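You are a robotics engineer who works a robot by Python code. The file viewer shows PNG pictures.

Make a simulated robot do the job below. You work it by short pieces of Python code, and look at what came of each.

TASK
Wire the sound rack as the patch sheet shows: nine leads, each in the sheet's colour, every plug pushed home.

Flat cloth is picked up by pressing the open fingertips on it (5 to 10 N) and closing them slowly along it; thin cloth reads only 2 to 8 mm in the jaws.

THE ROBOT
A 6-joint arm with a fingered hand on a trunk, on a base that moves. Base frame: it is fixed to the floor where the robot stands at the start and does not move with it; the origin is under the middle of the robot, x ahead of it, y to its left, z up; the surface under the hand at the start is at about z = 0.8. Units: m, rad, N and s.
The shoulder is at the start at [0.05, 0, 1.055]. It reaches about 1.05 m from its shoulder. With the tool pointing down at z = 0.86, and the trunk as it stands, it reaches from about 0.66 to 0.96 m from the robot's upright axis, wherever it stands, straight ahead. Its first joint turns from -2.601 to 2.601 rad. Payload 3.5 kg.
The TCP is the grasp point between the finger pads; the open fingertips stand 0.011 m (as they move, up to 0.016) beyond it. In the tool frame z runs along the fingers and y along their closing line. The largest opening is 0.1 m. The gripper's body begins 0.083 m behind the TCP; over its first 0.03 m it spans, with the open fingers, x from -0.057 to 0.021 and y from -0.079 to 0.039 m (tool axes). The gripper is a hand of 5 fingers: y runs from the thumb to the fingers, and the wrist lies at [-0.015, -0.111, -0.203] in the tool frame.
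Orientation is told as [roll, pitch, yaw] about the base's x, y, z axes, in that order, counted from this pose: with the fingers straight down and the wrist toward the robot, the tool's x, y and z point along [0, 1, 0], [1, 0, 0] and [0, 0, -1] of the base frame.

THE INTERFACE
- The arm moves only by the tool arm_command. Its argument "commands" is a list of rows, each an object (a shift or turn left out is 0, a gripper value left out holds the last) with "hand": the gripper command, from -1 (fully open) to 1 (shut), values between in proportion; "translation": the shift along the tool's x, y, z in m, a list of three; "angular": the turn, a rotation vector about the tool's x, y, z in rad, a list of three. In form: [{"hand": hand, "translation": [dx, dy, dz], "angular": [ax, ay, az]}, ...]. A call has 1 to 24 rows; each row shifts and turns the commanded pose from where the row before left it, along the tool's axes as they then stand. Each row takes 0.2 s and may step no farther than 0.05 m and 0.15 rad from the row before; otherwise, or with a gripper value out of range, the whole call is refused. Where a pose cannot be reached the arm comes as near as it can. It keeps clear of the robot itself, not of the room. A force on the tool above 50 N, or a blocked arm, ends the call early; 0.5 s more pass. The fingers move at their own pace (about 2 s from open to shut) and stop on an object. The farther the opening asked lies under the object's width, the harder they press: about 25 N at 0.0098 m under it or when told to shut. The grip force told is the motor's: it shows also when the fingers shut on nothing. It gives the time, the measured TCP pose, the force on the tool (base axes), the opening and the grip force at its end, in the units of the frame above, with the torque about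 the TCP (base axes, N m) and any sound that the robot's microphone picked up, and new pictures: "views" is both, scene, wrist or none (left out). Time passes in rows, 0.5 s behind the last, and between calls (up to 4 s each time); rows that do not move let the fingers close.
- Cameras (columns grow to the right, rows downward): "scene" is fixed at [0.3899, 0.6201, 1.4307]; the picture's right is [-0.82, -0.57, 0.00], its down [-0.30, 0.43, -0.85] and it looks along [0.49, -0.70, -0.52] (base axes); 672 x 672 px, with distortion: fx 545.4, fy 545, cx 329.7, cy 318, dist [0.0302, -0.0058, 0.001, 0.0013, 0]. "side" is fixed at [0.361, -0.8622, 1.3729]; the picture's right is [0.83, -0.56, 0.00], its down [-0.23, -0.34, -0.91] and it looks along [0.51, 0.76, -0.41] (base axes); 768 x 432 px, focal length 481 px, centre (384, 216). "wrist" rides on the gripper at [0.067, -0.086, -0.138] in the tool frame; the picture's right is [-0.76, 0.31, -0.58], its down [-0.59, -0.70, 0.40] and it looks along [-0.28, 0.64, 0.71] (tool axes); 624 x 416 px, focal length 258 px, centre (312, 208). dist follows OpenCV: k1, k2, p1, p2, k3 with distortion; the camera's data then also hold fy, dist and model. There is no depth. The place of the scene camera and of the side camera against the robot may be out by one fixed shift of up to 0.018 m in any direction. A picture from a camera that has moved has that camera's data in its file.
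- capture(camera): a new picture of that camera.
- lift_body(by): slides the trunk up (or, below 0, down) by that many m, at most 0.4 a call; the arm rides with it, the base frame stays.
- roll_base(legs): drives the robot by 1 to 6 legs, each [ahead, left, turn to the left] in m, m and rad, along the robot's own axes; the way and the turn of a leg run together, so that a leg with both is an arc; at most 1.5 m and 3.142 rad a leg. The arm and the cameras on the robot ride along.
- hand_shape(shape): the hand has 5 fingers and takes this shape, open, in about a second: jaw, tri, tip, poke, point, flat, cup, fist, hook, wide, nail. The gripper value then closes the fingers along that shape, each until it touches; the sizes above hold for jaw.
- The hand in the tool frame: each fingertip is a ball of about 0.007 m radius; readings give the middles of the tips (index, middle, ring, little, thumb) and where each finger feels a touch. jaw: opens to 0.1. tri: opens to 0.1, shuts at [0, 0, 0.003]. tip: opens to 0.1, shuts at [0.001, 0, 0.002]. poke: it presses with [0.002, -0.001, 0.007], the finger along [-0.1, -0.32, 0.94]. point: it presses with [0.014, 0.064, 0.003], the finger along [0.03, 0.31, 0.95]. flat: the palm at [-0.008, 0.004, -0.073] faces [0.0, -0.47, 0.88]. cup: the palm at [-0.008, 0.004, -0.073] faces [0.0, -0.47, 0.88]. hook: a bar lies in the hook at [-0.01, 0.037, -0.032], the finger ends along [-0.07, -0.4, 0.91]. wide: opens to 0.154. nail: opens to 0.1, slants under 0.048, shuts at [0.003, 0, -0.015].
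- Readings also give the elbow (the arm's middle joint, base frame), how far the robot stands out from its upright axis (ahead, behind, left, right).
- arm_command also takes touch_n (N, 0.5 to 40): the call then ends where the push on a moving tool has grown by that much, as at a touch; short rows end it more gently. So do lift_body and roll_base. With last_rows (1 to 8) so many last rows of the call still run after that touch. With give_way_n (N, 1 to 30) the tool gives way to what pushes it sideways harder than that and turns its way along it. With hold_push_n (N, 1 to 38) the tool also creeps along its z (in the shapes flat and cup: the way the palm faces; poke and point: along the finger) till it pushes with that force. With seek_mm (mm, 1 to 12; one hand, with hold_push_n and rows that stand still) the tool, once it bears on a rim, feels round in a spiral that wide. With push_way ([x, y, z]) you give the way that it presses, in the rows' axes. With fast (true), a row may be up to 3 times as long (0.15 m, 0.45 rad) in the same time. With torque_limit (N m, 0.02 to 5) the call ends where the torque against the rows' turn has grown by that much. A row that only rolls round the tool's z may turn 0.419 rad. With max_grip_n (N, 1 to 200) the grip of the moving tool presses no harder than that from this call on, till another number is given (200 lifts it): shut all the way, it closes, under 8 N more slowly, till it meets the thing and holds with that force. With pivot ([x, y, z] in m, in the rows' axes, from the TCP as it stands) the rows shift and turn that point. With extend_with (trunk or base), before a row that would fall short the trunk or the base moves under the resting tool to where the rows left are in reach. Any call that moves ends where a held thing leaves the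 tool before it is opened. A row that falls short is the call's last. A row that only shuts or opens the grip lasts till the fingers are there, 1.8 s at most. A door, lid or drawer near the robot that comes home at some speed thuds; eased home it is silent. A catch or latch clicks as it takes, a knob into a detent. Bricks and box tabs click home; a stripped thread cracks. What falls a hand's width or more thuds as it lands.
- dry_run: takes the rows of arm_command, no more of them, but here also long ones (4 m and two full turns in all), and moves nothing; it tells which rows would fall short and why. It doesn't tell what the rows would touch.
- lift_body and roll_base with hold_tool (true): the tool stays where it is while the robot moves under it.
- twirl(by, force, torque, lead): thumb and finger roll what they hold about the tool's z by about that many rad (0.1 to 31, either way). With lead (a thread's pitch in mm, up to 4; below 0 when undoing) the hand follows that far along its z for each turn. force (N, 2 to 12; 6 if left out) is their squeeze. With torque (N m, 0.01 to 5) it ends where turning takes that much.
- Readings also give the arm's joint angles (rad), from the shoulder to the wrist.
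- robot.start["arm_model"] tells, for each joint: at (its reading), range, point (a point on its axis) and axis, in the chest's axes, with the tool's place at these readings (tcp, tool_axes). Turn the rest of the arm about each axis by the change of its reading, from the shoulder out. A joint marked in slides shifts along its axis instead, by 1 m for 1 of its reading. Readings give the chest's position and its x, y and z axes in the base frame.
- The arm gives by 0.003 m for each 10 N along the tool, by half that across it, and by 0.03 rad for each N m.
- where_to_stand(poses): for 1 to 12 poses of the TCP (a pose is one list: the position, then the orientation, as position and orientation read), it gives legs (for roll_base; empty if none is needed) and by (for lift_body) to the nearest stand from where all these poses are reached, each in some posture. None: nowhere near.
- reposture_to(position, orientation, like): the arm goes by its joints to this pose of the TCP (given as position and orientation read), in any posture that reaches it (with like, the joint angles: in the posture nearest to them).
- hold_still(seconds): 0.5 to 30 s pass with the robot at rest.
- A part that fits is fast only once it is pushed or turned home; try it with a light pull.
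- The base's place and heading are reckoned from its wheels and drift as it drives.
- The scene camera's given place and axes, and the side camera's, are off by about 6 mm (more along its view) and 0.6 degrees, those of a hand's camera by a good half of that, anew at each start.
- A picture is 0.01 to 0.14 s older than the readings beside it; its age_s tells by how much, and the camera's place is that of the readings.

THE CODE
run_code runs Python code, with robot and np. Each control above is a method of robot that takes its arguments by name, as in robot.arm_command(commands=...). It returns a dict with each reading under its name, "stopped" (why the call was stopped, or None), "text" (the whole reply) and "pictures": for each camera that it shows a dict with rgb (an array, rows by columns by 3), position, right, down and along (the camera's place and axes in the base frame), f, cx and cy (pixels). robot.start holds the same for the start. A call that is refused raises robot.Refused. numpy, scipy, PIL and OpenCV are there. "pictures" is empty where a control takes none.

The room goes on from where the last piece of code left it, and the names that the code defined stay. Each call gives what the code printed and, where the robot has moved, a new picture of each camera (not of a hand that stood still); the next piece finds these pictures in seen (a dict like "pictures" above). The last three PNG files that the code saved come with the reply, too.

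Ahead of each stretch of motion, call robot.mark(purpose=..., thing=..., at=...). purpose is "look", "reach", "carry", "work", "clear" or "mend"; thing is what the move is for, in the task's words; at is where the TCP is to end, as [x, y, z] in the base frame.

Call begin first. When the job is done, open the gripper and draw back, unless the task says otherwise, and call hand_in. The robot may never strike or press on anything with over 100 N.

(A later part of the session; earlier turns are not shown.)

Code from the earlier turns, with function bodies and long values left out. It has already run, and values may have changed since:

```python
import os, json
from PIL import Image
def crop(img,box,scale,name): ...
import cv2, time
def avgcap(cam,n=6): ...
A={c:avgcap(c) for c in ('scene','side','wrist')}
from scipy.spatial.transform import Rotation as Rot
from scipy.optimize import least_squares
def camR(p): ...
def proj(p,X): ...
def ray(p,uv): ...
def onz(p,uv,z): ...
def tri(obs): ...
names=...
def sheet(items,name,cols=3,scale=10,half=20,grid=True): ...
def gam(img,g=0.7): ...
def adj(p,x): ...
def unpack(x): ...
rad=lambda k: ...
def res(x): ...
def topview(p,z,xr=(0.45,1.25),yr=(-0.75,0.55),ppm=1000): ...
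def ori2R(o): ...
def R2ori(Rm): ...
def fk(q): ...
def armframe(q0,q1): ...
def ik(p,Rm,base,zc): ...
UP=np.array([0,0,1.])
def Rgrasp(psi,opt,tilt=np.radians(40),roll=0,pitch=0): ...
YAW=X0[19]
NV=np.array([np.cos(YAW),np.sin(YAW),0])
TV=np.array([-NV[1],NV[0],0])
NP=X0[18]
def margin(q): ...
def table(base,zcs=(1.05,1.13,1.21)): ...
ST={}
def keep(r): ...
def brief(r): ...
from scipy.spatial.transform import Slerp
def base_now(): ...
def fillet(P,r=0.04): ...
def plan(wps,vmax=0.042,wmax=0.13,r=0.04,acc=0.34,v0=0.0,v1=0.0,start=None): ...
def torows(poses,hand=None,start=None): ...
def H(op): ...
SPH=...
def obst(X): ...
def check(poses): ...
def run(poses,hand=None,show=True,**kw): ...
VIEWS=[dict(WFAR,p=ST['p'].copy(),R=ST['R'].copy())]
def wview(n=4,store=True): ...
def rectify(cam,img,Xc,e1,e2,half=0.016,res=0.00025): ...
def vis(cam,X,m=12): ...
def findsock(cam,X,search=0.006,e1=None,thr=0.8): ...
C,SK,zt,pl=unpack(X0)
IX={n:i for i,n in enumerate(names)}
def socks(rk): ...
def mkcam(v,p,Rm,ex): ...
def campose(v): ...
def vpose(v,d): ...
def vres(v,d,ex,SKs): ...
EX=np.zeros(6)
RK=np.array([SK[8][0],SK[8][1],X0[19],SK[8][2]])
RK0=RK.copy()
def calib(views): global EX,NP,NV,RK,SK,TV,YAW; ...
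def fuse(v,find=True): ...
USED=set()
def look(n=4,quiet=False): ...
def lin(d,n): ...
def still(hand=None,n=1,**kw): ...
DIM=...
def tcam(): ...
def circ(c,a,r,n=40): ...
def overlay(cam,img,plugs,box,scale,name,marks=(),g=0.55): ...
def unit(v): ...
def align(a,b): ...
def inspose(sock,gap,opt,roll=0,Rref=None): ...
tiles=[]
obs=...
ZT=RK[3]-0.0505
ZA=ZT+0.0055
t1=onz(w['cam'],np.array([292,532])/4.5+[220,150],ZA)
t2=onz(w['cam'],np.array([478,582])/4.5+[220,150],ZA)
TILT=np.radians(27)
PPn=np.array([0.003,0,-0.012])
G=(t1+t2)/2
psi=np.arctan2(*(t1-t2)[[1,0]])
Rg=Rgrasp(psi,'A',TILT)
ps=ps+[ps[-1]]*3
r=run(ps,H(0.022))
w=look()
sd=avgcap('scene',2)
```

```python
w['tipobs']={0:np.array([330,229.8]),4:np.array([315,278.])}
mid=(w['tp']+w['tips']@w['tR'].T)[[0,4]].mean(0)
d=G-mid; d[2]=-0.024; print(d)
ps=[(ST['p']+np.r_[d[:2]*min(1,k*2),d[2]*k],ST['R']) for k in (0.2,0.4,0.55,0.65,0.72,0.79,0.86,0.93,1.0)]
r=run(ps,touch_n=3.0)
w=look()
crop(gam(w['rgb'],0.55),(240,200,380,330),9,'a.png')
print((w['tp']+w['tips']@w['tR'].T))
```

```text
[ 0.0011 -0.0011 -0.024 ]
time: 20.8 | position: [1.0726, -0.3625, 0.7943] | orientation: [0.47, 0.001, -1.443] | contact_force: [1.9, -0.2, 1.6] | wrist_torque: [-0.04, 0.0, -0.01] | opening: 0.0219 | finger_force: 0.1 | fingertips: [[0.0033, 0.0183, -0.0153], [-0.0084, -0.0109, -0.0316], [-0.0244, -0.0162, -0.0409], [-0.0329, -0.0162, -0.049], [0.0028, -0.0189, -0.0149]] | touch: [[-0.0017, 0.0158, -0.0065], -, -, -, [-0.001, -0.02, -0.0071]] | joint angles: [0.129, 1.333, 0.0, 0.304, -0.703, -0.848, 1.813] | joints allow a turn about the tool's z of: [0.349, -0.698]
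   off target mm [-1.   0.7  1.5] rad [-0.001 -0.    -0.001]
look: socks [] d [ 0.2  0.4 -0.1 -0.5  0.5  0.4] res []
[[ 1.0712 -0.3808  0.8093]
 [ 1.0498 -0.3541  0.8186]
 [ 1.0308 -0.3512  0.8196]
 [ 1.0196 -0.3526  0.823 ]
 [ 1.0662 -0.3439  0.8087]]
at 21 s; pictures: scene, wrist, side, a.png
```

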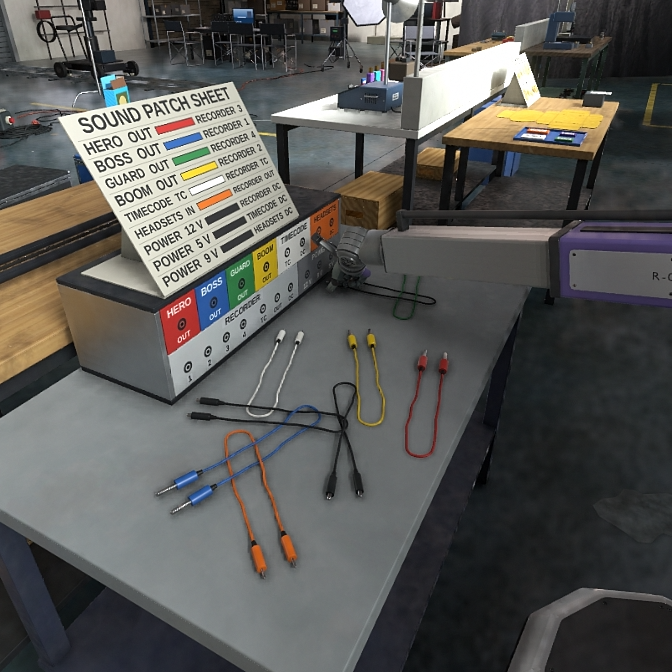

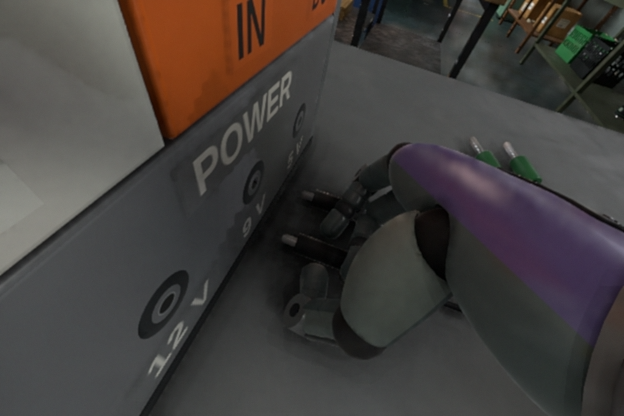

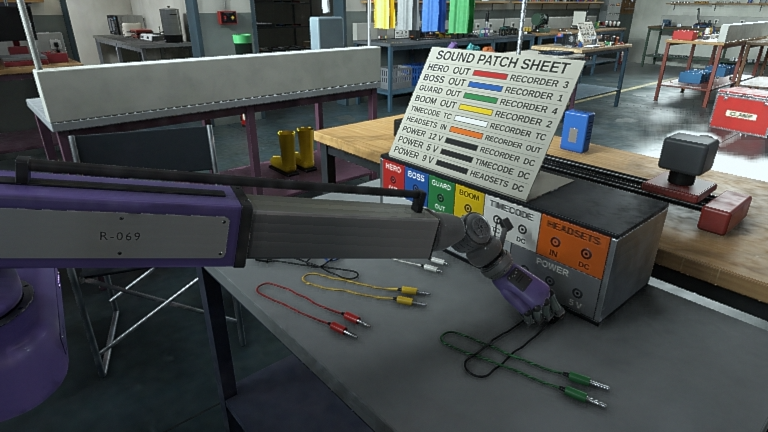

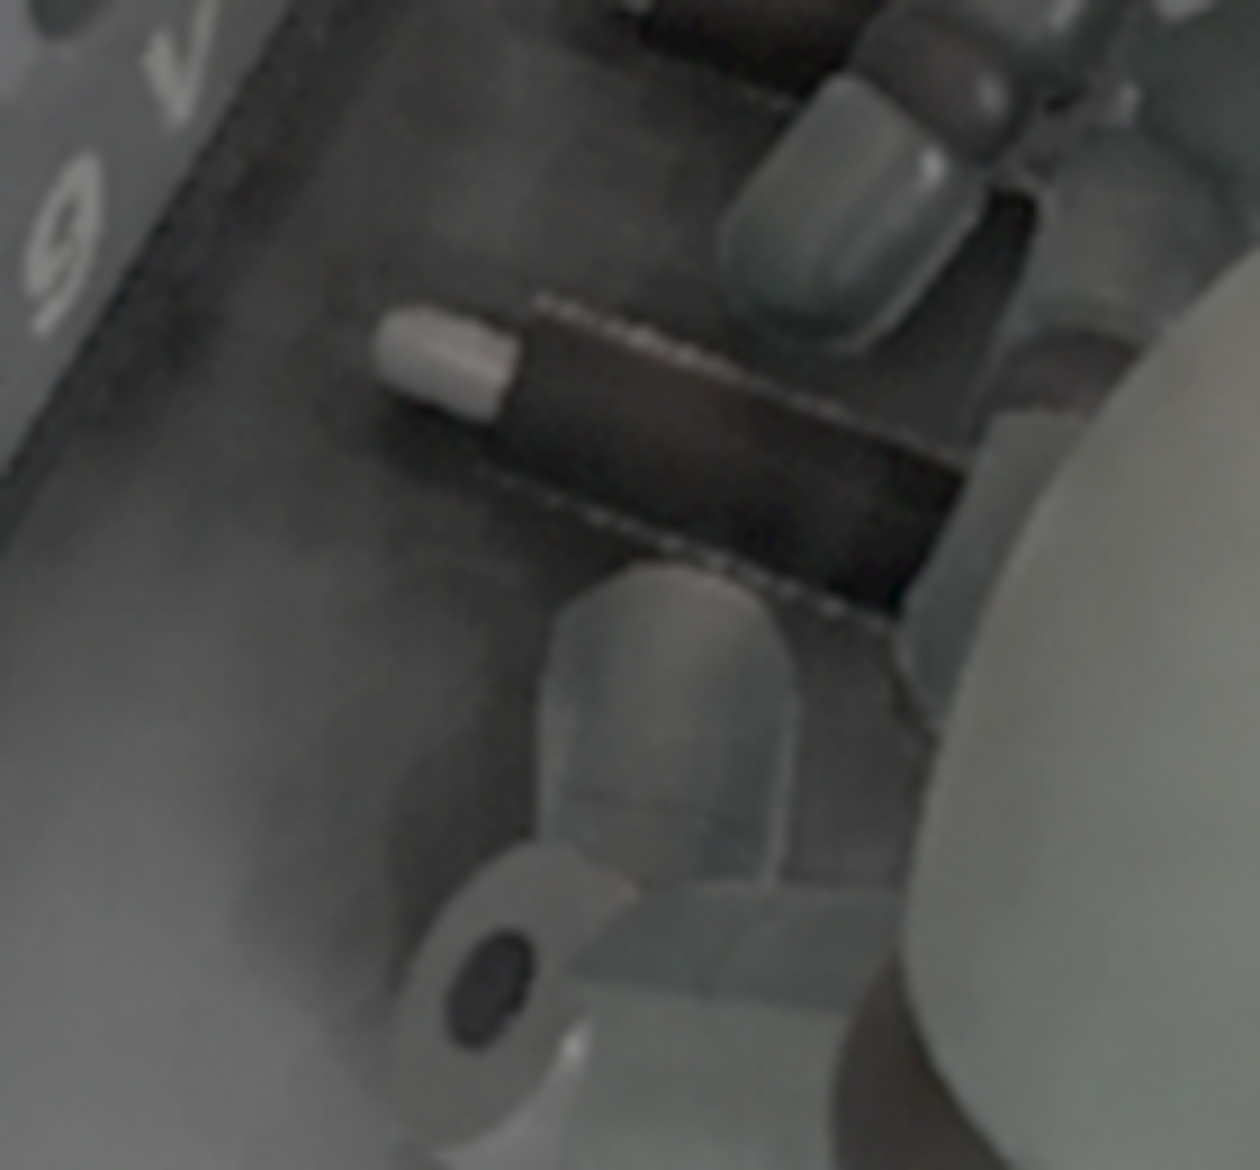

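```python
def way(v): return [float(x) for x in ST['R'].T@v]
r=still(1.0,2,max_grip_n=5,hold_push_n=3,push_way=way(-UP))
w=look()
crop(gam(w['rgb'],0.55),(240,200,380,330),9,'a.png')
print((w['tp']+w['tips']@w['tR'].T))
```

```text
time: 21.7 | position: [1.0729, -0.3625, 0.7939] | orientation: [0.47, 0.002, -1.443] | contact_force: [0.1, 0.9, 3.1] | mean force: [-0.36, 0.02, 2.39] | wrist_torque: [0.01, 0.04, -0.03] | opening: 0.0071 | finger_force: 4.8 | fingertips: [[0.0033, 0.0098, -0.0148], [-0.0084, -0.0109, -0.0316], [-0.0244, -0.0162, -0.0409], [-0.0329, -0.0162, -0.049], [0.0027, -0.0133, -0.0145]] | touch: [[0.0044, 0.0051, -0.0145], -, -, -, [0.0012, -0.0114, -0.0115]] | joint angles: [0.129, 1.332, 0.0, 0.304, -0.702, -0.85, 1.813] | joints allow a turn about the tool's z of: [0.349, -0.698]
look: socks [] d [-0.3  0.2  0.2 -1.   0.2  0.2] res []
[[ 1.0701 -0.3725  0.8087]
 [ 1.0496 -0.3543  0.8185]
 [ 1.0306 -0.3514  0.8195]
 [ 1.0194 -0.3528  0.8229]
 [ 1.0668 -0.3497  0.8082]]
at 22 s; pictures: scene, wrist, side, a.png
```

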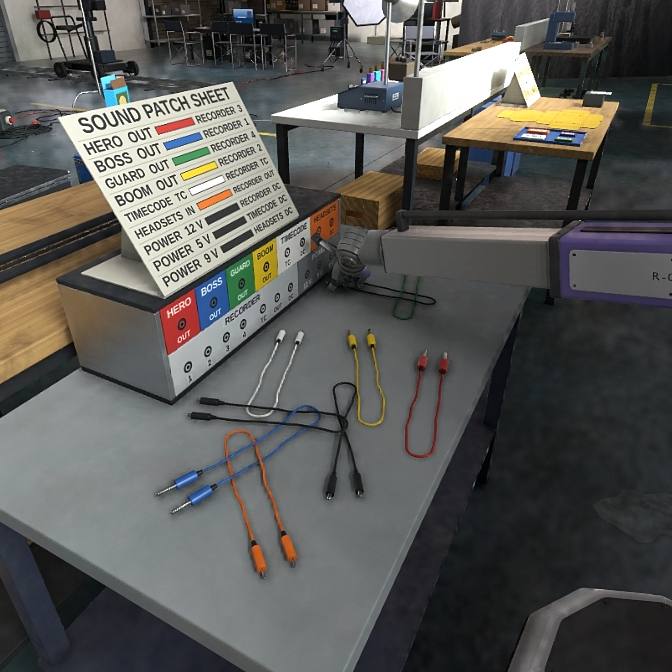

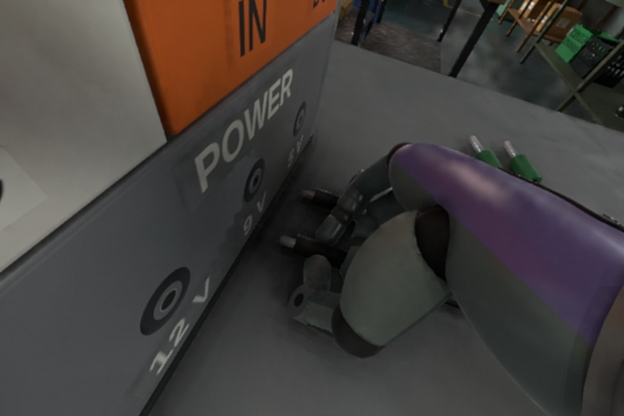

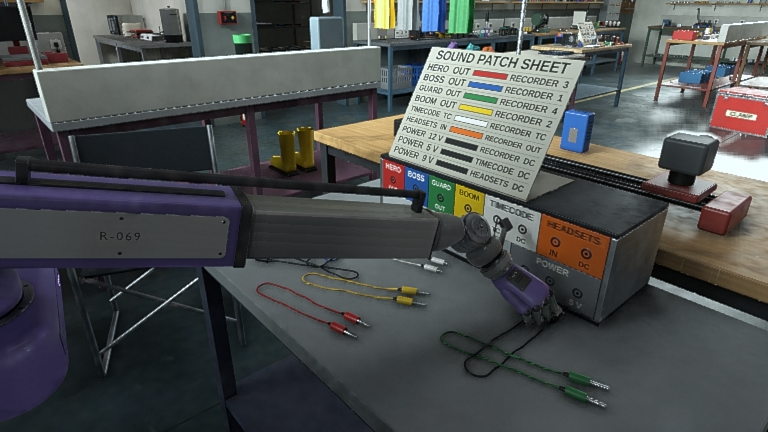

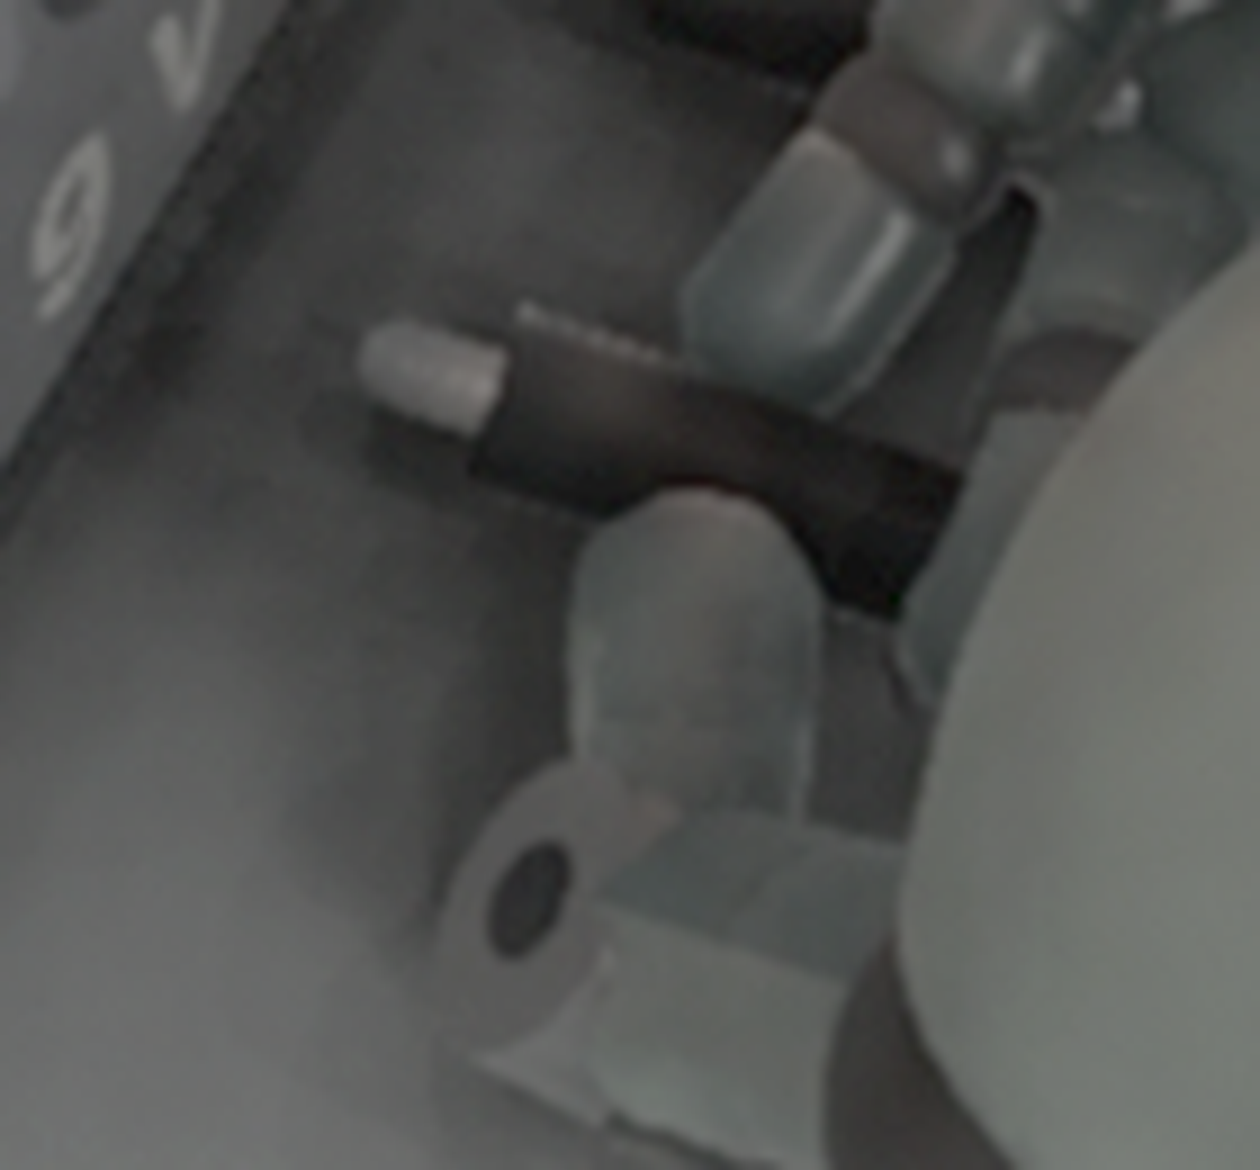

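```python
robot.mark(purpose="carry",thing="black lead's plug to RECORDER DC",at=[1.07,-0.22,0.842])
wg=w
ps=[(ST['p']+UP*z,ST['R']) for z in (0.004,0.011,0.019,0.027,0.035,0.042)]
r=run(ps)
w=look()
crop(gam(w['rgb'],0.55),(240,200,380,330),9,'a.png')
sd=avgcap('side',2); crop(gam(sd['rgb'],0.55),(490,250,570,330),14,'b.png')
sd=avgcap('scene',2); crop(gam(sd['rgb'],0.55),(310,225,390,300),14,'c.png')
```

```text
time: 23.3 | position: [1.0729, -0.363, 0.8358] | orientation: [0.47, 0.002, -1.443] | contact_force: [-0.9, 0.3, 0.3] | wrist_torque: [0.0, 0.02, -0.03] | opening: 0.0071 | finger_force: 3.4 | fingertips: [[0.0033, 0.0098, -0.0148], [-0.0088, -0.0136, -0.0402], [-0.0244, -0.0174, -0.0488], [-0.0316, -0.0168, -0.0559], [0.0029, -0.0121, -0.0151]] | touch: [[0.0029, 0.0048, -0.0135], -, -, -, [0.0031, -0.0059, -0.0141]] | joint angles: [0.129, 1.384, 0.0, 0.295, -0.675, -0.888, 1.772] | joints allow a turn about the tool's z of: [0.349, -0.873]
   off target mm [ 0.3 -0.7 -0.3] rad [ 0.001 -0.    -0.   ]
look: socks [] d [-0.4  0.6  0.2 -0.7  0.3 -0.1] res []
at 23 s; pictures: scene, wrist, side, a.png, b.png, c.png
```

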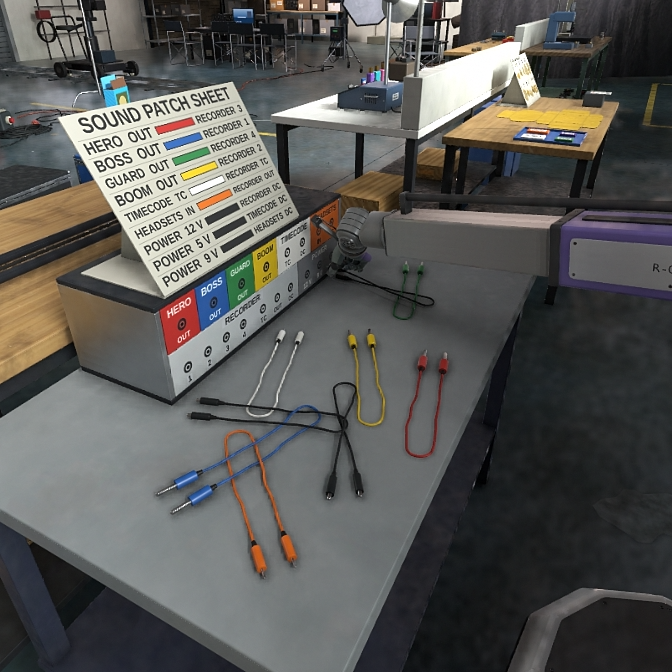

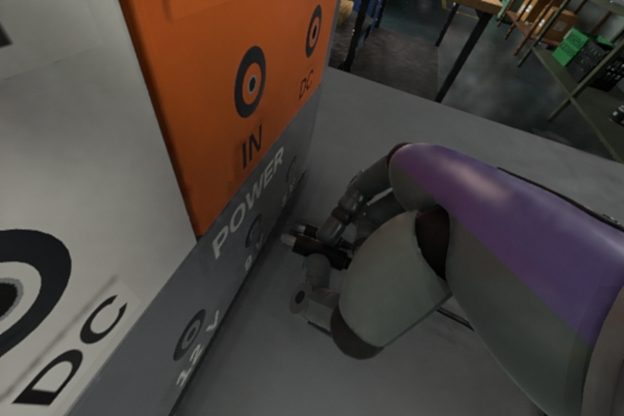

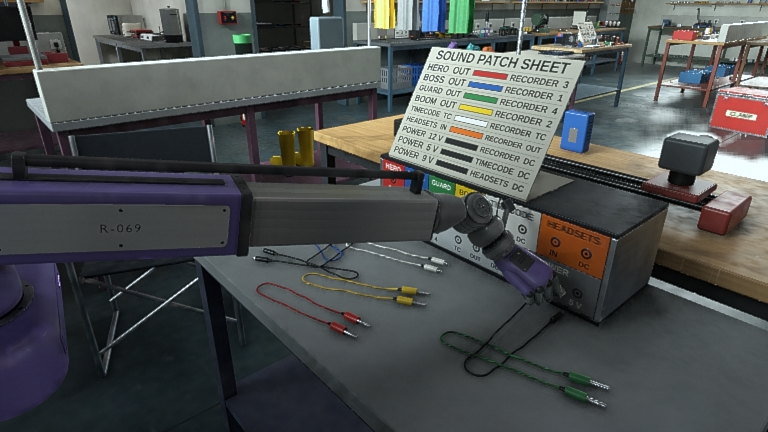

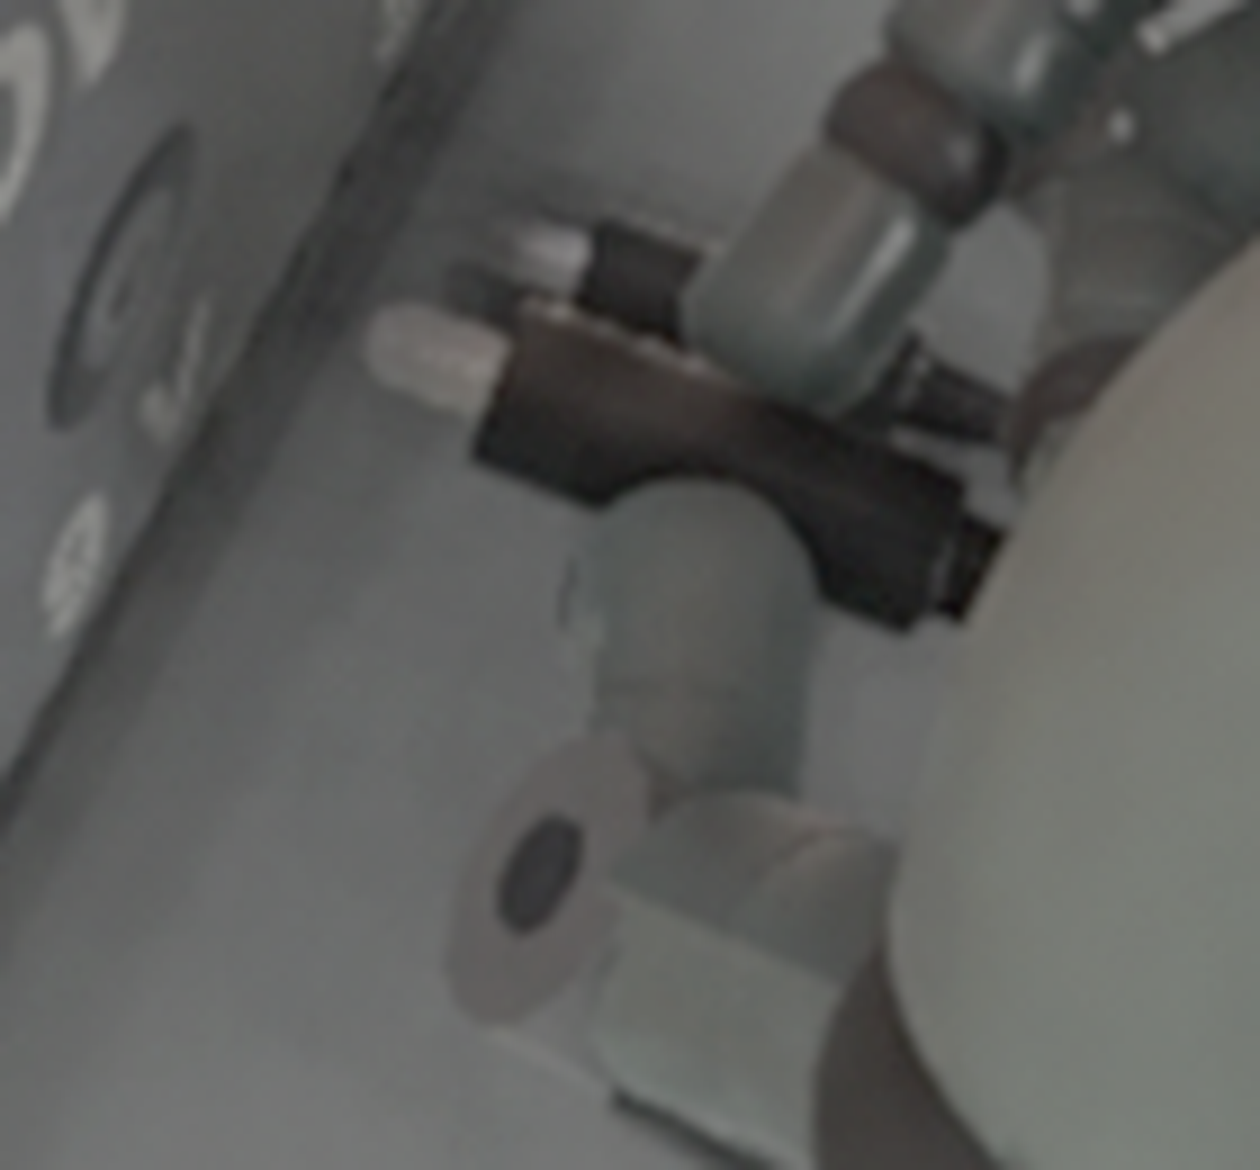

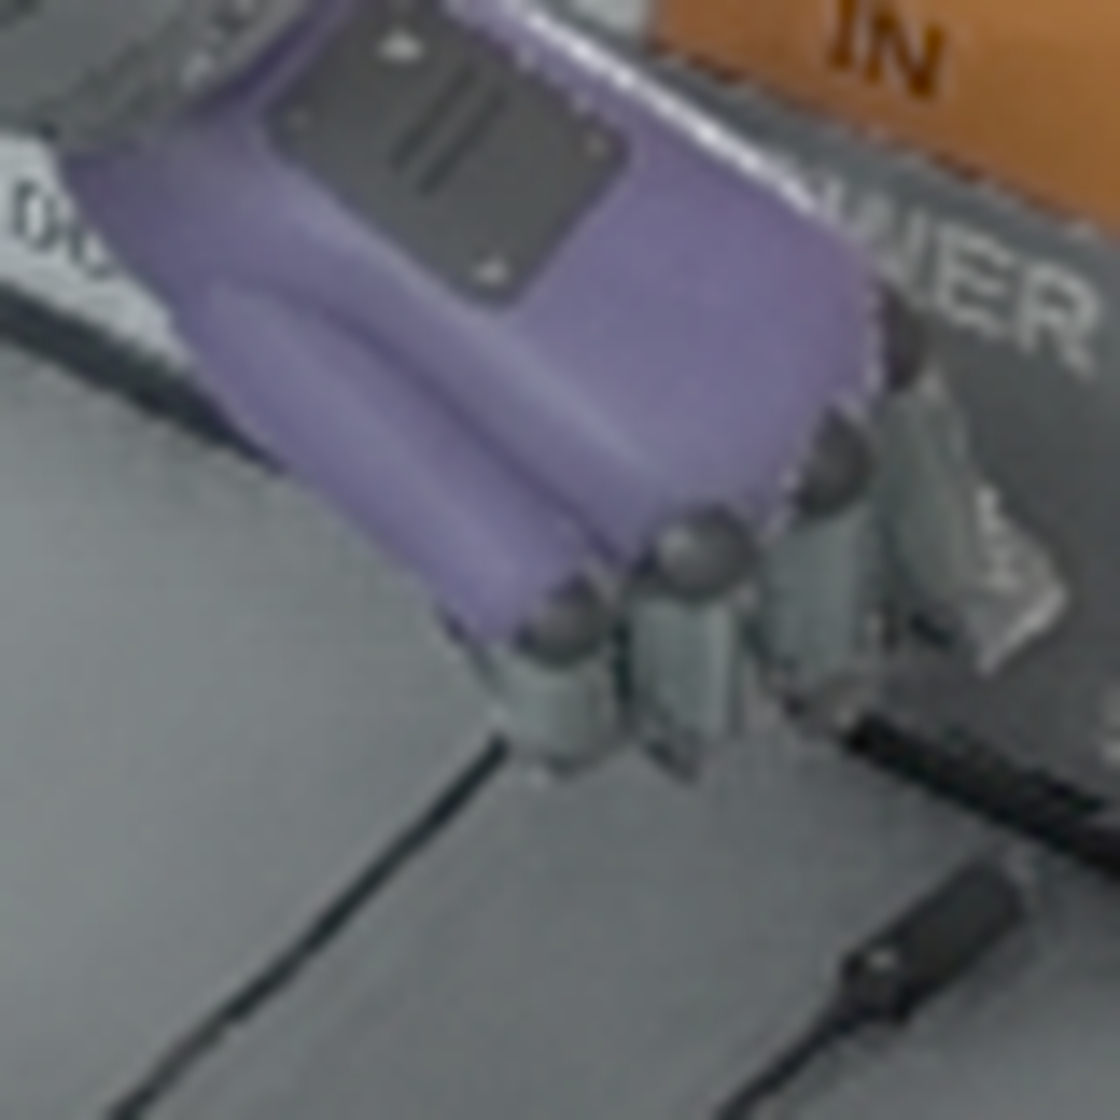

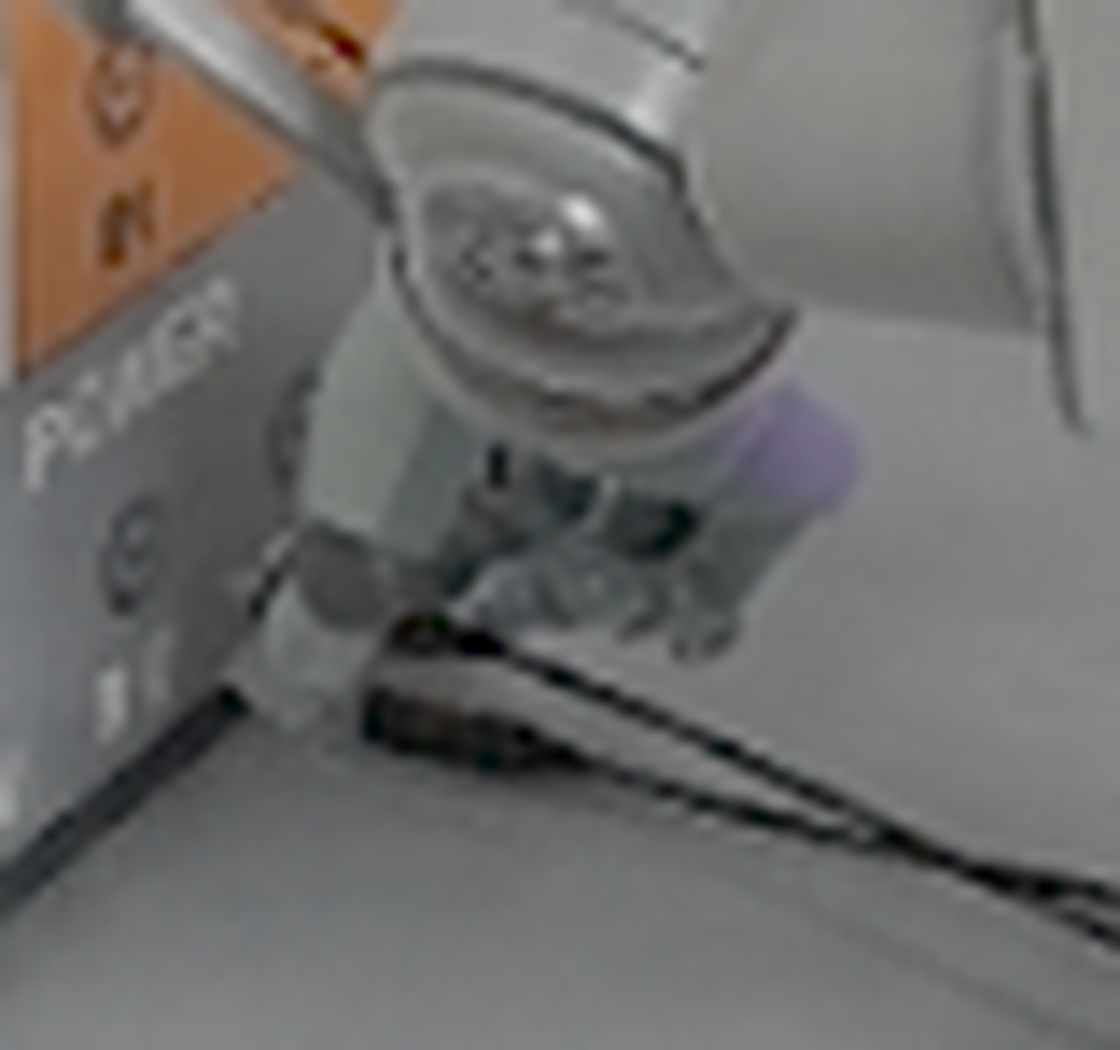

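```python
print(len(VIEWS),sorted(os.listdir('pics'))[-12:])
def fixedcam(c):
    Rz=Rot.from_euler('z',RK[2]-RK0[2]).as_matrix(); o0=np.array([RK0[0],RK0[1],RK0[3]]); o1=np.array([RK[0],RK[1],RK[3]])
    q=dict(C[c]); q['position']=Rz@(C[c]['position']-o0)+o1; q['right'],q['down'],q['along']=camR(C[c])@Rz.T; return q
v=VIEWS[6]; X=v['tp']+v['tR']@v['tips'][0]
for dz in (0,0.002,0.004,0.006): print(dz,(proj(fixedcam('side'),X+dz*UP)[0]-[430,190])*8)
for v in VIEWS[7:]:
    v['socks']={}
    for i in range(18):
        f_=findsock(v['cam'],SK[i],0.004,thr=0.75)
        if f_ is not None: v['socks'][i]=f_[0]; print(names[i],(f_[0]-proj(v['cam'],SK[i])[0]).round(1),round(f_[1],2),end='; ')
    print()
tiles=[cv2.resize(gam(rectify(v['cam'],v['rgb'],SK[IX[n]],-TV,-UP,0.02),0.55),(322,322)) for v,n in[(VIEWS[7],'P12'),(VIEWS[8],'P12'),(VIEWS[10],'P12'),(VIEWS[10],'HS_IN'),(VIEWS[7],'P9'),(VIEWS[8],'P9'),(VIEWS[10],'P9'),(VIEWS[10],'HS_DC')]]
Image.fromarray(np.vstack([np.hstack(tiles[:4]),np.hstack(tiles[4:])])).save('a.png')
obs=[(VIEWS[6]['cam'],np.array([243,522])/4.5+[220,150]),(VIEWS[7]['cam'],np.array([365,387])/9+[240,210]),(VIEWS[8]['cam'],np.array([373,340])/9+[240,200])]
X=tri(obs); print(X,[proj(c_,X)[0]-u for c_,u in obs],RK[3]-X[2])
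```

```text
11 ['107_side.json', '107_side.png', '108_scene.json', '108_scene.png', '109_scene.json', '109_scene.png', '110_scene.json', '110_scene.png', '110_side.json', '110_side.png', '110_wrist.json', '110_wrist.png']
0 [1055.8561  963.8672]
0.002 [1057.13    956.8654]
0.004 [1058.4062  949.8512]
0.006 [1059.6846  942.8246]
P12 [-0.8 -1.5] 0.9; P9 [-0.8 -0.6] 0.83; 
P12 [-4.5  1.5] 0.88; P9 [-2.9  1.2] 0.83; 
P12 [-1.7 -2.2] 0.88; P9 [-1.5 -0.7] 0.83; 
HS_IN [-3.1 -1.4] 0.88; HS_DC [-1.9 -1.2] 0.87; P12 [-2.3 -0.7] 0.88; 
[ 1.0948 -0.3608  0.8056] [array([0.2664, 0.1376]), array([-1.2613,  0.8932]), array([ 1.0942, -1.1763])] 0.04953291579928465
at 23 s; pictures: a.png
```

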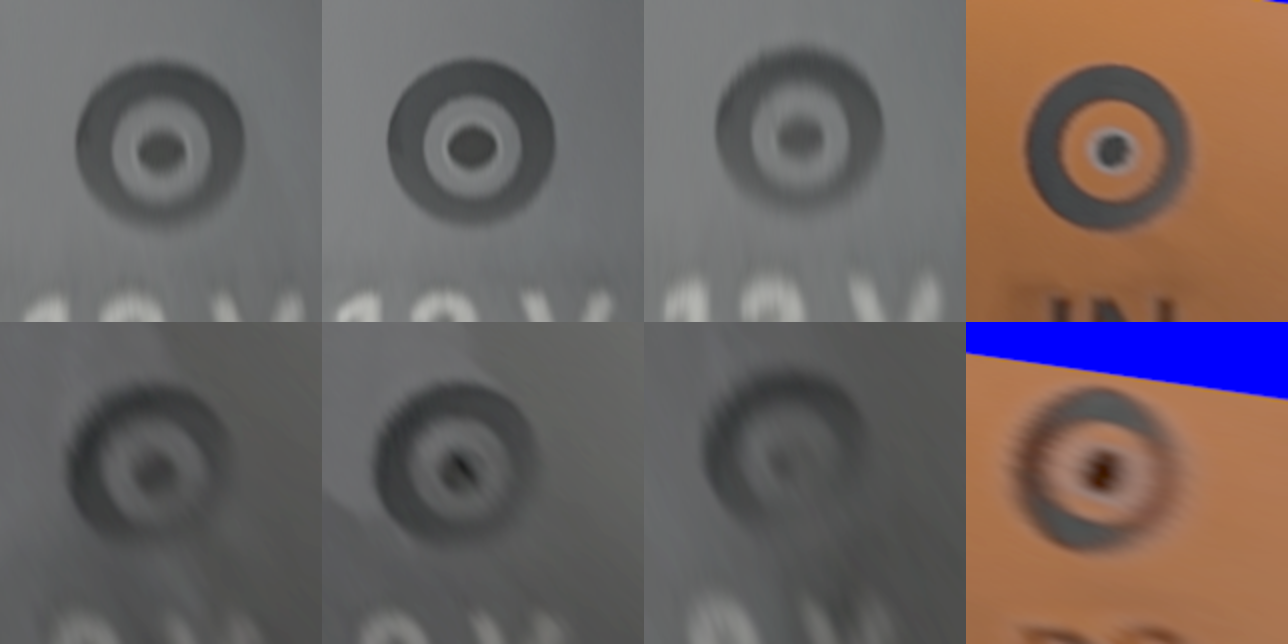

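```python
calib(VIEWS)
for v in VIEWS: print((v['d']*1000).round(1),[ (proj(v['cam'],SK[i])[0]-uv).round(1) for i,uv in v['socks'].items()][:5],[ (proj(v['cam'],v['tp']+v['tR']@v['tips'][k])[0]-uv).round(1) for k,uv in v.get('tipobs',{}).items()])
obs=[(VIEWS[6]['cam'],np.array([243,522])/4.5+[220,150]),(VIEWS[7]['cam'],np.array([365,387])/9+[240,210]),(VIEWS[8]['cam'],np.array([373,340])/9+[240,200])]
X=tri(obs); print(X,[proj(c_,X)[0]-u for c_,u in obs],RK[3]-X[2])
ZT=0.800
for v,q in[(VIEWS[8],[(373,340),(515,385)]),(VIEWS[9],[(358,358),(500,397)])]:
    P_=[onz(v['cam'],np.array(a)/9+[240,200],ZT+0.0055) for a in q]; print(P_,[v['tR'].T@(a-v['tp']) for a in P_])
# held plug: points on the plane through the pinch, perpendicular to the tool's 'down'
def onplane(cam,uv,p0,n):
    d=ray(cam,uv); return cam['position']+d*((p0-cam['position'])@n)/(d@n)
dn=np.array([-np.sin(TILT),0,np.cos(TILT)]); pc=np.array([0.003,-0.0006,-0.0138])
for nm,n_ in(('level',dn),('mid y',np.array([0,1.,0]))):
    P_=[onplane(tcam(),np.array(a)/9+[240,200],pc,n_) for a in[(365,340),(503,383),(940,557)]]
    print(nm,P_,np.linalg.norm(P_[0]-P_[2]),unit(P_[0]-P_[2]))
```

```text
EX [-0.0002  0.0016  0.0042 -0.0022 -0.002  -0.0037] sd [0.0007 0.0008 0.0011 0.0015 0.0009 0.0021]
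RK [1.0519 0.1256 0.1174 0.855 ] sd [0.0013 0.0007 0.0025 0.0012] rms 0.56
[ 1.2  0.5 -0.7 -0.4  0.6  0.9] [array([0.1, 0.1]), array([0.1, 0. ]), array([0.1, 0. ]), array([-0.1, -0.1]), array([-0. , -0.1])] []
[-0.5  0.8 -0.1  0.1 -1.4 -1.3] [array([-0.,  0.]), array([ 0.1, -0. ]), array([-0., -0.]), array([-0. ,  0.1]), array([-0.,  0.])] [array([-0.2,  0.8]), array([ 0.4, -0.5])]
[-0.2  0.5 -0.7 -0.8  1.  -2.5] [array([ 0., -0.]), array([-0.1,  0. ]), array([ 0.1, -0. ])] []
[-1.1 -0.6  0.8  0.1  0.5 -0.8] [array([ 0., -0.]), array([-0., -0.]), array([0.1, 0. ])] []
[-1.1 -0.8  0.9  0.8  0.5 -1.1] [array([-0., -0.]), array([-0.,  0.]), array([0.1, 0. ])] []
[ 0.6  1.8 -0.2  0.2  2.  -0.9] [array([-0.1, -0. ]), array([0., 0.]), array([ 0.1, -0. ]), array([-0.1,  0.1])] []
[ 0.4  1.9  0.1 -0.1  1.6 -1. ] [array([-0., -0.]), array([ 0., -0.]), array([ 0.1, -0. ]), array([-0. ,  0.1])] [array([ 0.6, -1.5])]
[ 0.1  0.6  0.4 -0.3  0.3  1. ] [array([-0.,  0.]), array([ 0., -0.])] [array([-0.2, -0.5]), array([-0.9,  2.5])]
[-0.4 -0.6  0.3 -0.6  0.3  1.1] [array([0., 0.]), array([-0. , -0.1])] []
[-0.9  0.5  0.4 -1.4  0.   0.8] [array([0., 0.]), array([-0., -0.])] []
[-1.   0.4 -0.2  0.2  0.1 -0. ] [array([ 0., -0.]), array([-0.,  0.]), array([-0.,  0.])] []
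[ 1.0935 -0.3587  0.8099] [array([ 0.1402, -0.0316]), array([-0.5852,  0.5202]), array([ 0.4786, -0.5519])] 0.04508160710910858
[array([ 1.0946, -0.3608,  0.8055]), array([ 1.0844, -0.3628,  0.8055])] [array([0.025 , 0.0006, 0.0005]), array([ 0.0157,  0.0013, -0.0042])]
[array([ 1.0944, -0.3578,  0.8055]), array([ 1.0845, -0.3602,  0.8055])] [array([ 0.0254, -0.0013,  0.0004]), array([ 0.0164, -0.0002, -0.0042])]
level [array([ 0.0263, -0.0013, -0.0019]), array([ 0.0175, -0.0006, -0.0064]), array([-0.0108, -0.0011, -0.0208])] 0.04161361603803229 [ 0.891  -0.0055  0.454 ]
mid y [array([ 0.0259, -0.0006, -0.0008]), array([ 0.0175, -0.0006, -0.0065]), array([-0.0113, -0.0006, -0.0202])] 0.041916693467491425 [0.8869 0.     0.462 ]
at 23 s; pictures: none, as the robot has not moved
```

```python
FS,FD=fixedcam('scene'),fixedcam('side')
def rk(X): return np.array([X@NV-NP,(X-SK[8])@TV,X[2]])
def unrk(n,t,z): return np.r_[(SK[8]+n*NV+t*TV)[:2],z]
fs=lambda a:np.array([40+a[0]/3.5,70+a[1]/3.5]); fd=lambda a:np.array([370+a[0]/3.8,30+a[1]/3.8])
for nm,a,b in[('sheet TL',(62,167),(235,66)),('sheet TR',(672,40),(820,116)),('sheet BL',(437,797),(72,468)),('sheet BR',(905,510),(595,648)),('rack top L',(405,838),(42,477)),('rack top R',(1052,435),(945,780))]:
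    print(nm,rk(tri([(FS,fs(a)),(FD,fd(b))])))
v=VIEWS[1]
for a in[(505,72),(250,215),(0,320),(500,38),(250,140),(0,245)]:
    print(rk(onplane(v['cam'],np.array(a)/2.2,SK[0],NV)))
```

```text
sheet TL [0.1526 0.0223 1.2655]
sheet TR [ 0.1551 -0.3993  1.2664]
sheet BL [0.0041 0.0216 1.0072]
sheet BR [ 0.0062 -0.3997  1.005 ]
rack top L [0.     0.0474 0.9976]
rack top R [ 0.0013 -0.591   0.9992]
[ 0.     -0.5832  0.9927]
[ 0.     -0.4835  0.9901]
[ 0.     -0.4399  0.9929]
[ 0.     -0.5846  1.001 ]
[ 0.     -0.4918  1.0014]
[ 0.     -0.4469  1.0012]
at 23 s; pictures: none, as the robot has not moved
```

```python
def obst(X):
    n,t,z=rk(X)
    dr=np.linalg.norm([max(-n,0,n-0.2),max(t-0.05,0,-0.593-t),max(z-1.001,0)])
    a=np.array([0.004,1.004]); b=np.array([0.153,1.266]); q=np.array([n,z]); k=np.clip((q-a)@(b-a)/((b-a)@(b-a)),0,1)
    return {'rack':dr,'sheet':np.hypot(np.linalg.norm(q-a-k*(b-a)),max(t-0.023,0,-0.40-t)),'table':z-0.803}
SPH+= [((0.003,-0.042,-0.025),0.011,'thumbip'),((0.003,0.034,-0.022),0.009,'idxdip'),((0.005,0.04,-0.047),0.011,'idxpip')]
DIM['dc']['body']=0.032
ST['p'],ST['R']=VIEWS[-1]['tp'].copy(),VIEWS[-1]['tR'].copy()
HELD=dict(kind='dc',tip=np.array([0.0261,-0.0010,-0.0014]),ax=unit(np.array([0.889,-0.003,0.458])))
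def inspose(sock,gap,opt,roll=0,Rref=None):
    Rm=Rgrasp(YAW,opt,TILT,roll=roll) if Rref is None else Rref
    Rm=align(Rm@HELD['ax'],NV)@Rm
    return SK[IX[sock]]-gap*NV-Rm@HELD['tip'],Rm
def look(n=4,quiet=False):
    v=wview(n); fuse(v); ST['p']=v['tp'].copy(); ST['R']=v['tR'].copy()
    if not quiet: print('look: socks',[names[i] for i in v['socks']],'d',(v['d']*1000).round(1),'res',np.round([np.linalg.norm(proj(v['cam'],SK[i])[0]-uv) for i,uv in v['socks'].items()],2))
    return v
def fuse(v,find=True):
    v['socks']={}
    for it in range(2):
        s_=least_squares(lambda d:np.array(vres(v,d,EX,SK)),np.zeros(6),loss='soft_l1',f_scale=2,x_scale=1e-3)
        v['d']=s_.x; v['tp'],v['tR']=vpose(v,s_.x); v['cam']=mkcam(v,v['tp'],v['tR'],EX)
        if it==0 and find:
            for i in range(18):
                if names[i] in USED: continue
                f_=findsock(v['cam'],SK[i],0.005,thr=0.82)
                if f_ is not None: v['socks'][i]=f_[0]
    return v
pp,Rp=inspose('R_DC',0.010,'A',0.28)
check([inspose('R_DC',-0.0095,'A',0.28)])
robot.mark(purpose="carry",thing="black lead's plug to RECORDER DC",at=[float(x) for x in pp])
ps=plan([((ST['p']+pp)/2-0.012*NV,Slerp([0,1],Rot.from_matrix([ST['R'],Rp]))(0.5).as_matrix(),0.7),(pp,Rp,0.7)],r=0.06); check(ps)
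r=run(ps,1.0,max_grip_n=14)
w=look()
def showheld(w,sock,name='a.png',box=(220,195,360,295),scale=9):
    overlay(tcam(),w['rgb'],[(HELD['tip'],HELD['ax'],HELD['kind'])],box,scale,name,marks=[w['tR'].T@(SK[IX[sock]]-w['tp']),HELD['tip']+HELD['ax']*((SK[IX[sock]]-w['tp']-w['tR']@HELD['tip'])@NV)])
    e=rk(w['tp']+w['tR']@HELD['tip'])-rk(SK[IX[sock]]); a=w['tR']@HELD['ax']; print('tip-socket (n,t,z) mm',(e*1000).round(1),'axis t,z deg',np.degrees([a@TV,a[2]]).round(1))
showheld(w,'R_DC')
```

```text
1 rows; clear {'rack': (0.01, 'cam'), 'sheet': (0.01, 'cam'), 'table': (0.041, 'idxdip')} slide 0.297..0.297 q5 -1.01..-1.01 |q4| 0.40 |q6| 1.81 dq 0.00
7 rows; clear {'rack': (0.025, 'cam'), 'sheet': (0.027, 'cam'), 'table': (0.041, 'idxdip')} slide 0.275..0.292 q5 -1.01..-0.90 |q4| 0.65 |q6| 1.81 dq 0.05
time: 25.3 | position: [1.0578, -0.2197, 0.8392] | orientation: [0.478, 0.278, -1.452] | contact_force: [-0.5, 0.2, -0.2] | wrist_torque: [-0.03, -0.04, 0.04] | opening: 0.0052 | finger_force: 6.3 | fingertips: [[0.0033, 0.0098, -0.0148], [-0.0077, -0.016, -0.0498], [-0.0228, -0.0187, -0.0548], [-0.0327, -0.0167, -0.062], [0.003, -0.0112, -0.0151]] | touch: [[0.0028, 0.0059, -0.0129], -, -, -, [0.0024, -0.0056, -0.0117]] | joint angles: [0.003, 1.415, 0.0, 0.274, -0.408, -1.0, 1.813] | joints allow a turn about the tool's z of: [0.524, -0.873]
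   off target mm [-1.9 -1.6 -2.8] rad [-0.002 -0.003  0.004]
look: socks ['TC_TC', 'R_OUT'] d [-0.5  2.9  0.4 -0.9 -0.7 -0.3] res [0.02 0.05]
tip-socket (n,t,z) mm [-12.2   1.7  -2.4] axis t,z deg [0.2 0.2]
at 25 s; pictures: scene, wrist, side, a.png
```

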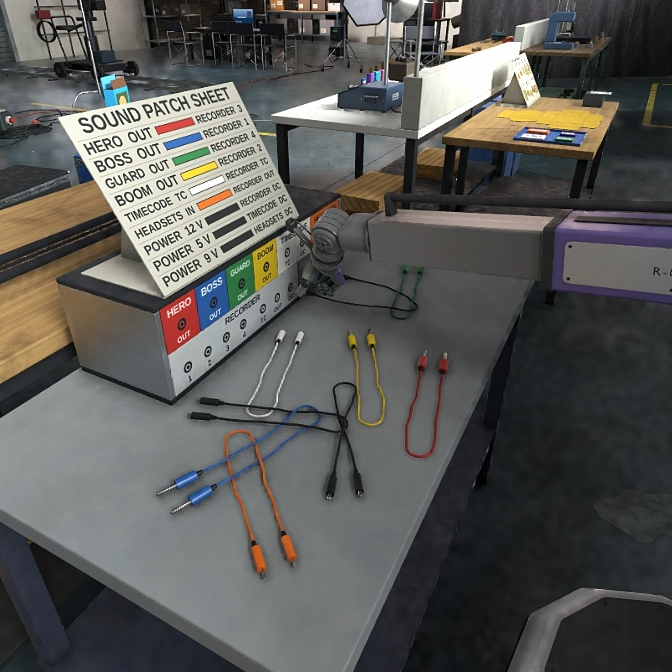

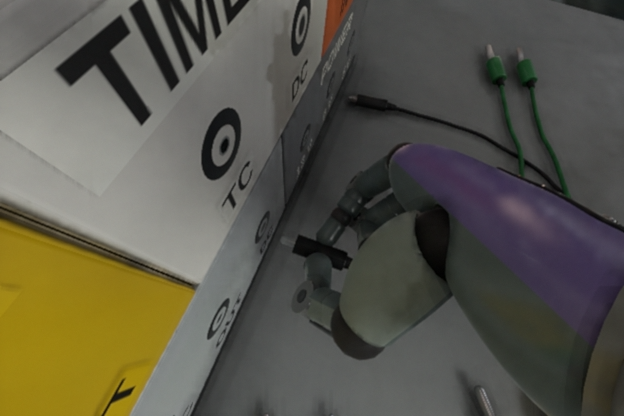

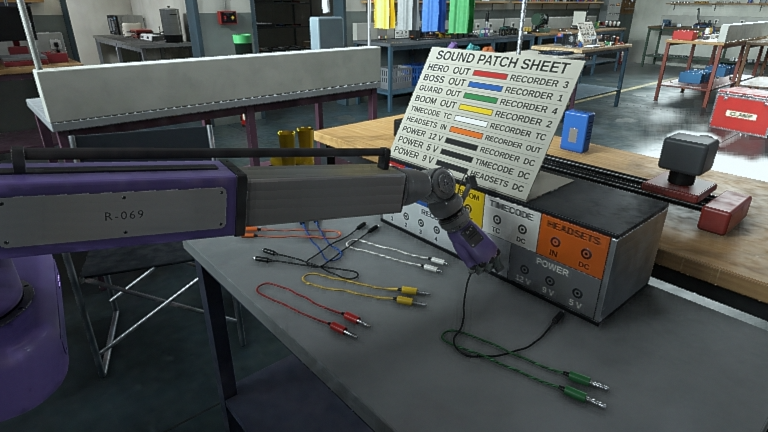

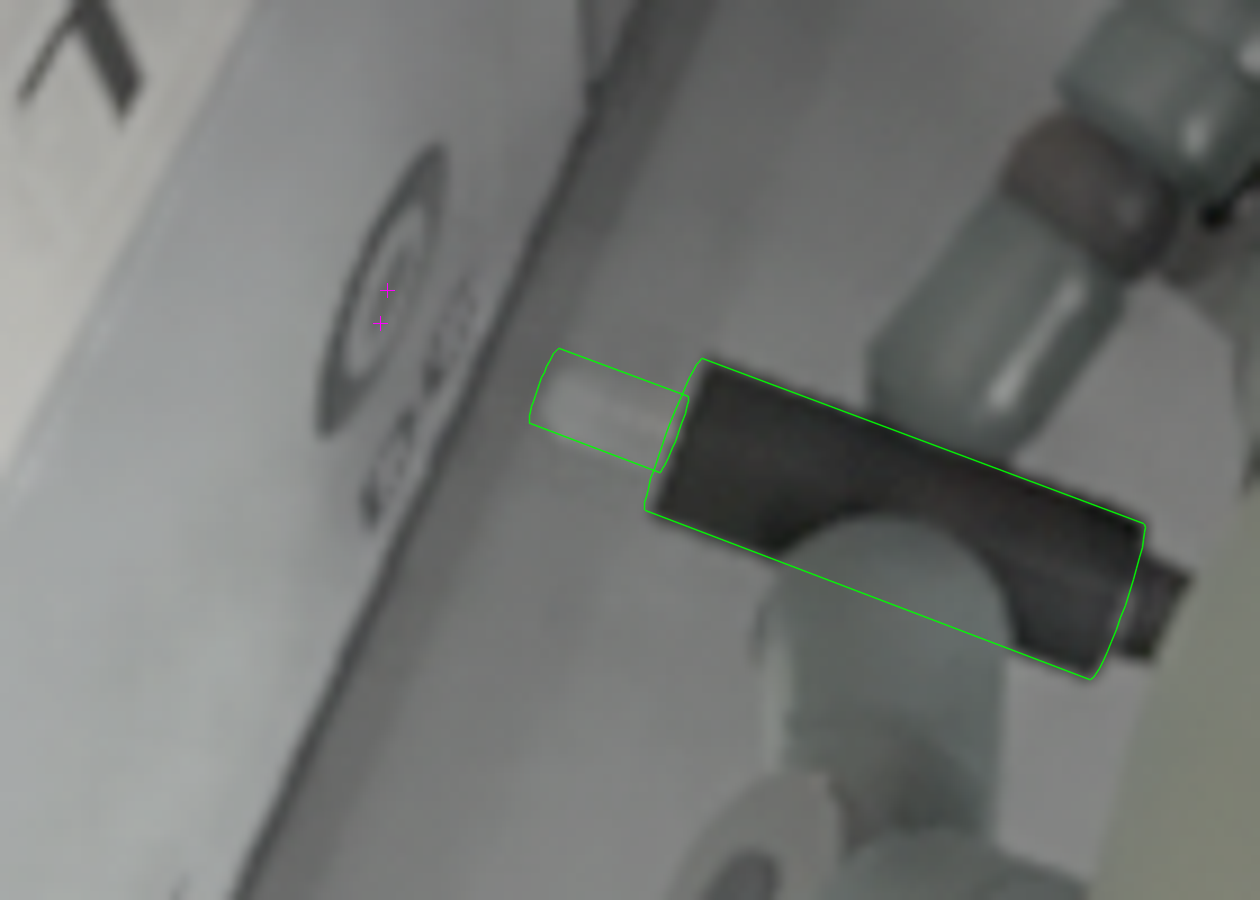

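```python
HELD['tip']=HELD['tip']-0.0004*HELD['ax']
pp,Rp=inspose('R_DC',0.0025,'A',Rref=ST['R'])
robot.mark(purpose="work",thing="black lead's plug into RECORDER DC",at=[float(x) for x in pp+0.012*NV])
ps=[(ST['p']+(pp-ST['p'])*k,Rp) for k in (0.5,1.0)]
r=run(ps)
w=look(); showheld(w,'R_DC')
```

```text
time: 26.0 | position: [1.0687, -0.2188, 0.8438] | orientation: [0.476, 0.278, -1.452] | contact_force: [-0.2, -0.5, -0.7] | wrist_torque: [-0.02, 0.01, -0.02] | opening: 0.0052 | finger_force: 6.6 | fingertips: [[0.0033, 0.0098, -0.0148], [-0.0077, -0.016, -0.0498], [-0.0228, -0.0187, -0.0548], [-0.0327, -0.0167, -0.062], [0.003, -0.0112, -0.0151]] | touch: [[0.0032, 0.0059, -0.0129], -, -, -, [0.0031, -0.006, -0.0125]] | joint angles: [0.005, 1.422, 0.0, 0.284, -0.405, -1.007, 1.806] | joints allow a turn about the tool's z of: [0.524, -0.873]
   off target mm [ 1.2 -1.6  1.8] rad [ 0.001 -0.001  0.004]
look: socks ['TC_TC', 'TC_DC', 'R_OUT'] d [-1.1  1.  -0.3 -0.8 -0.9 -1.4] res [0.06 0.06 0.08]
tip-socket (n,t,z) mm [-2.6 -0.5  1.6] axis t,z deg [0.2 0.1]
at 26 s; pictures: scene, wrist, side, a.png
```

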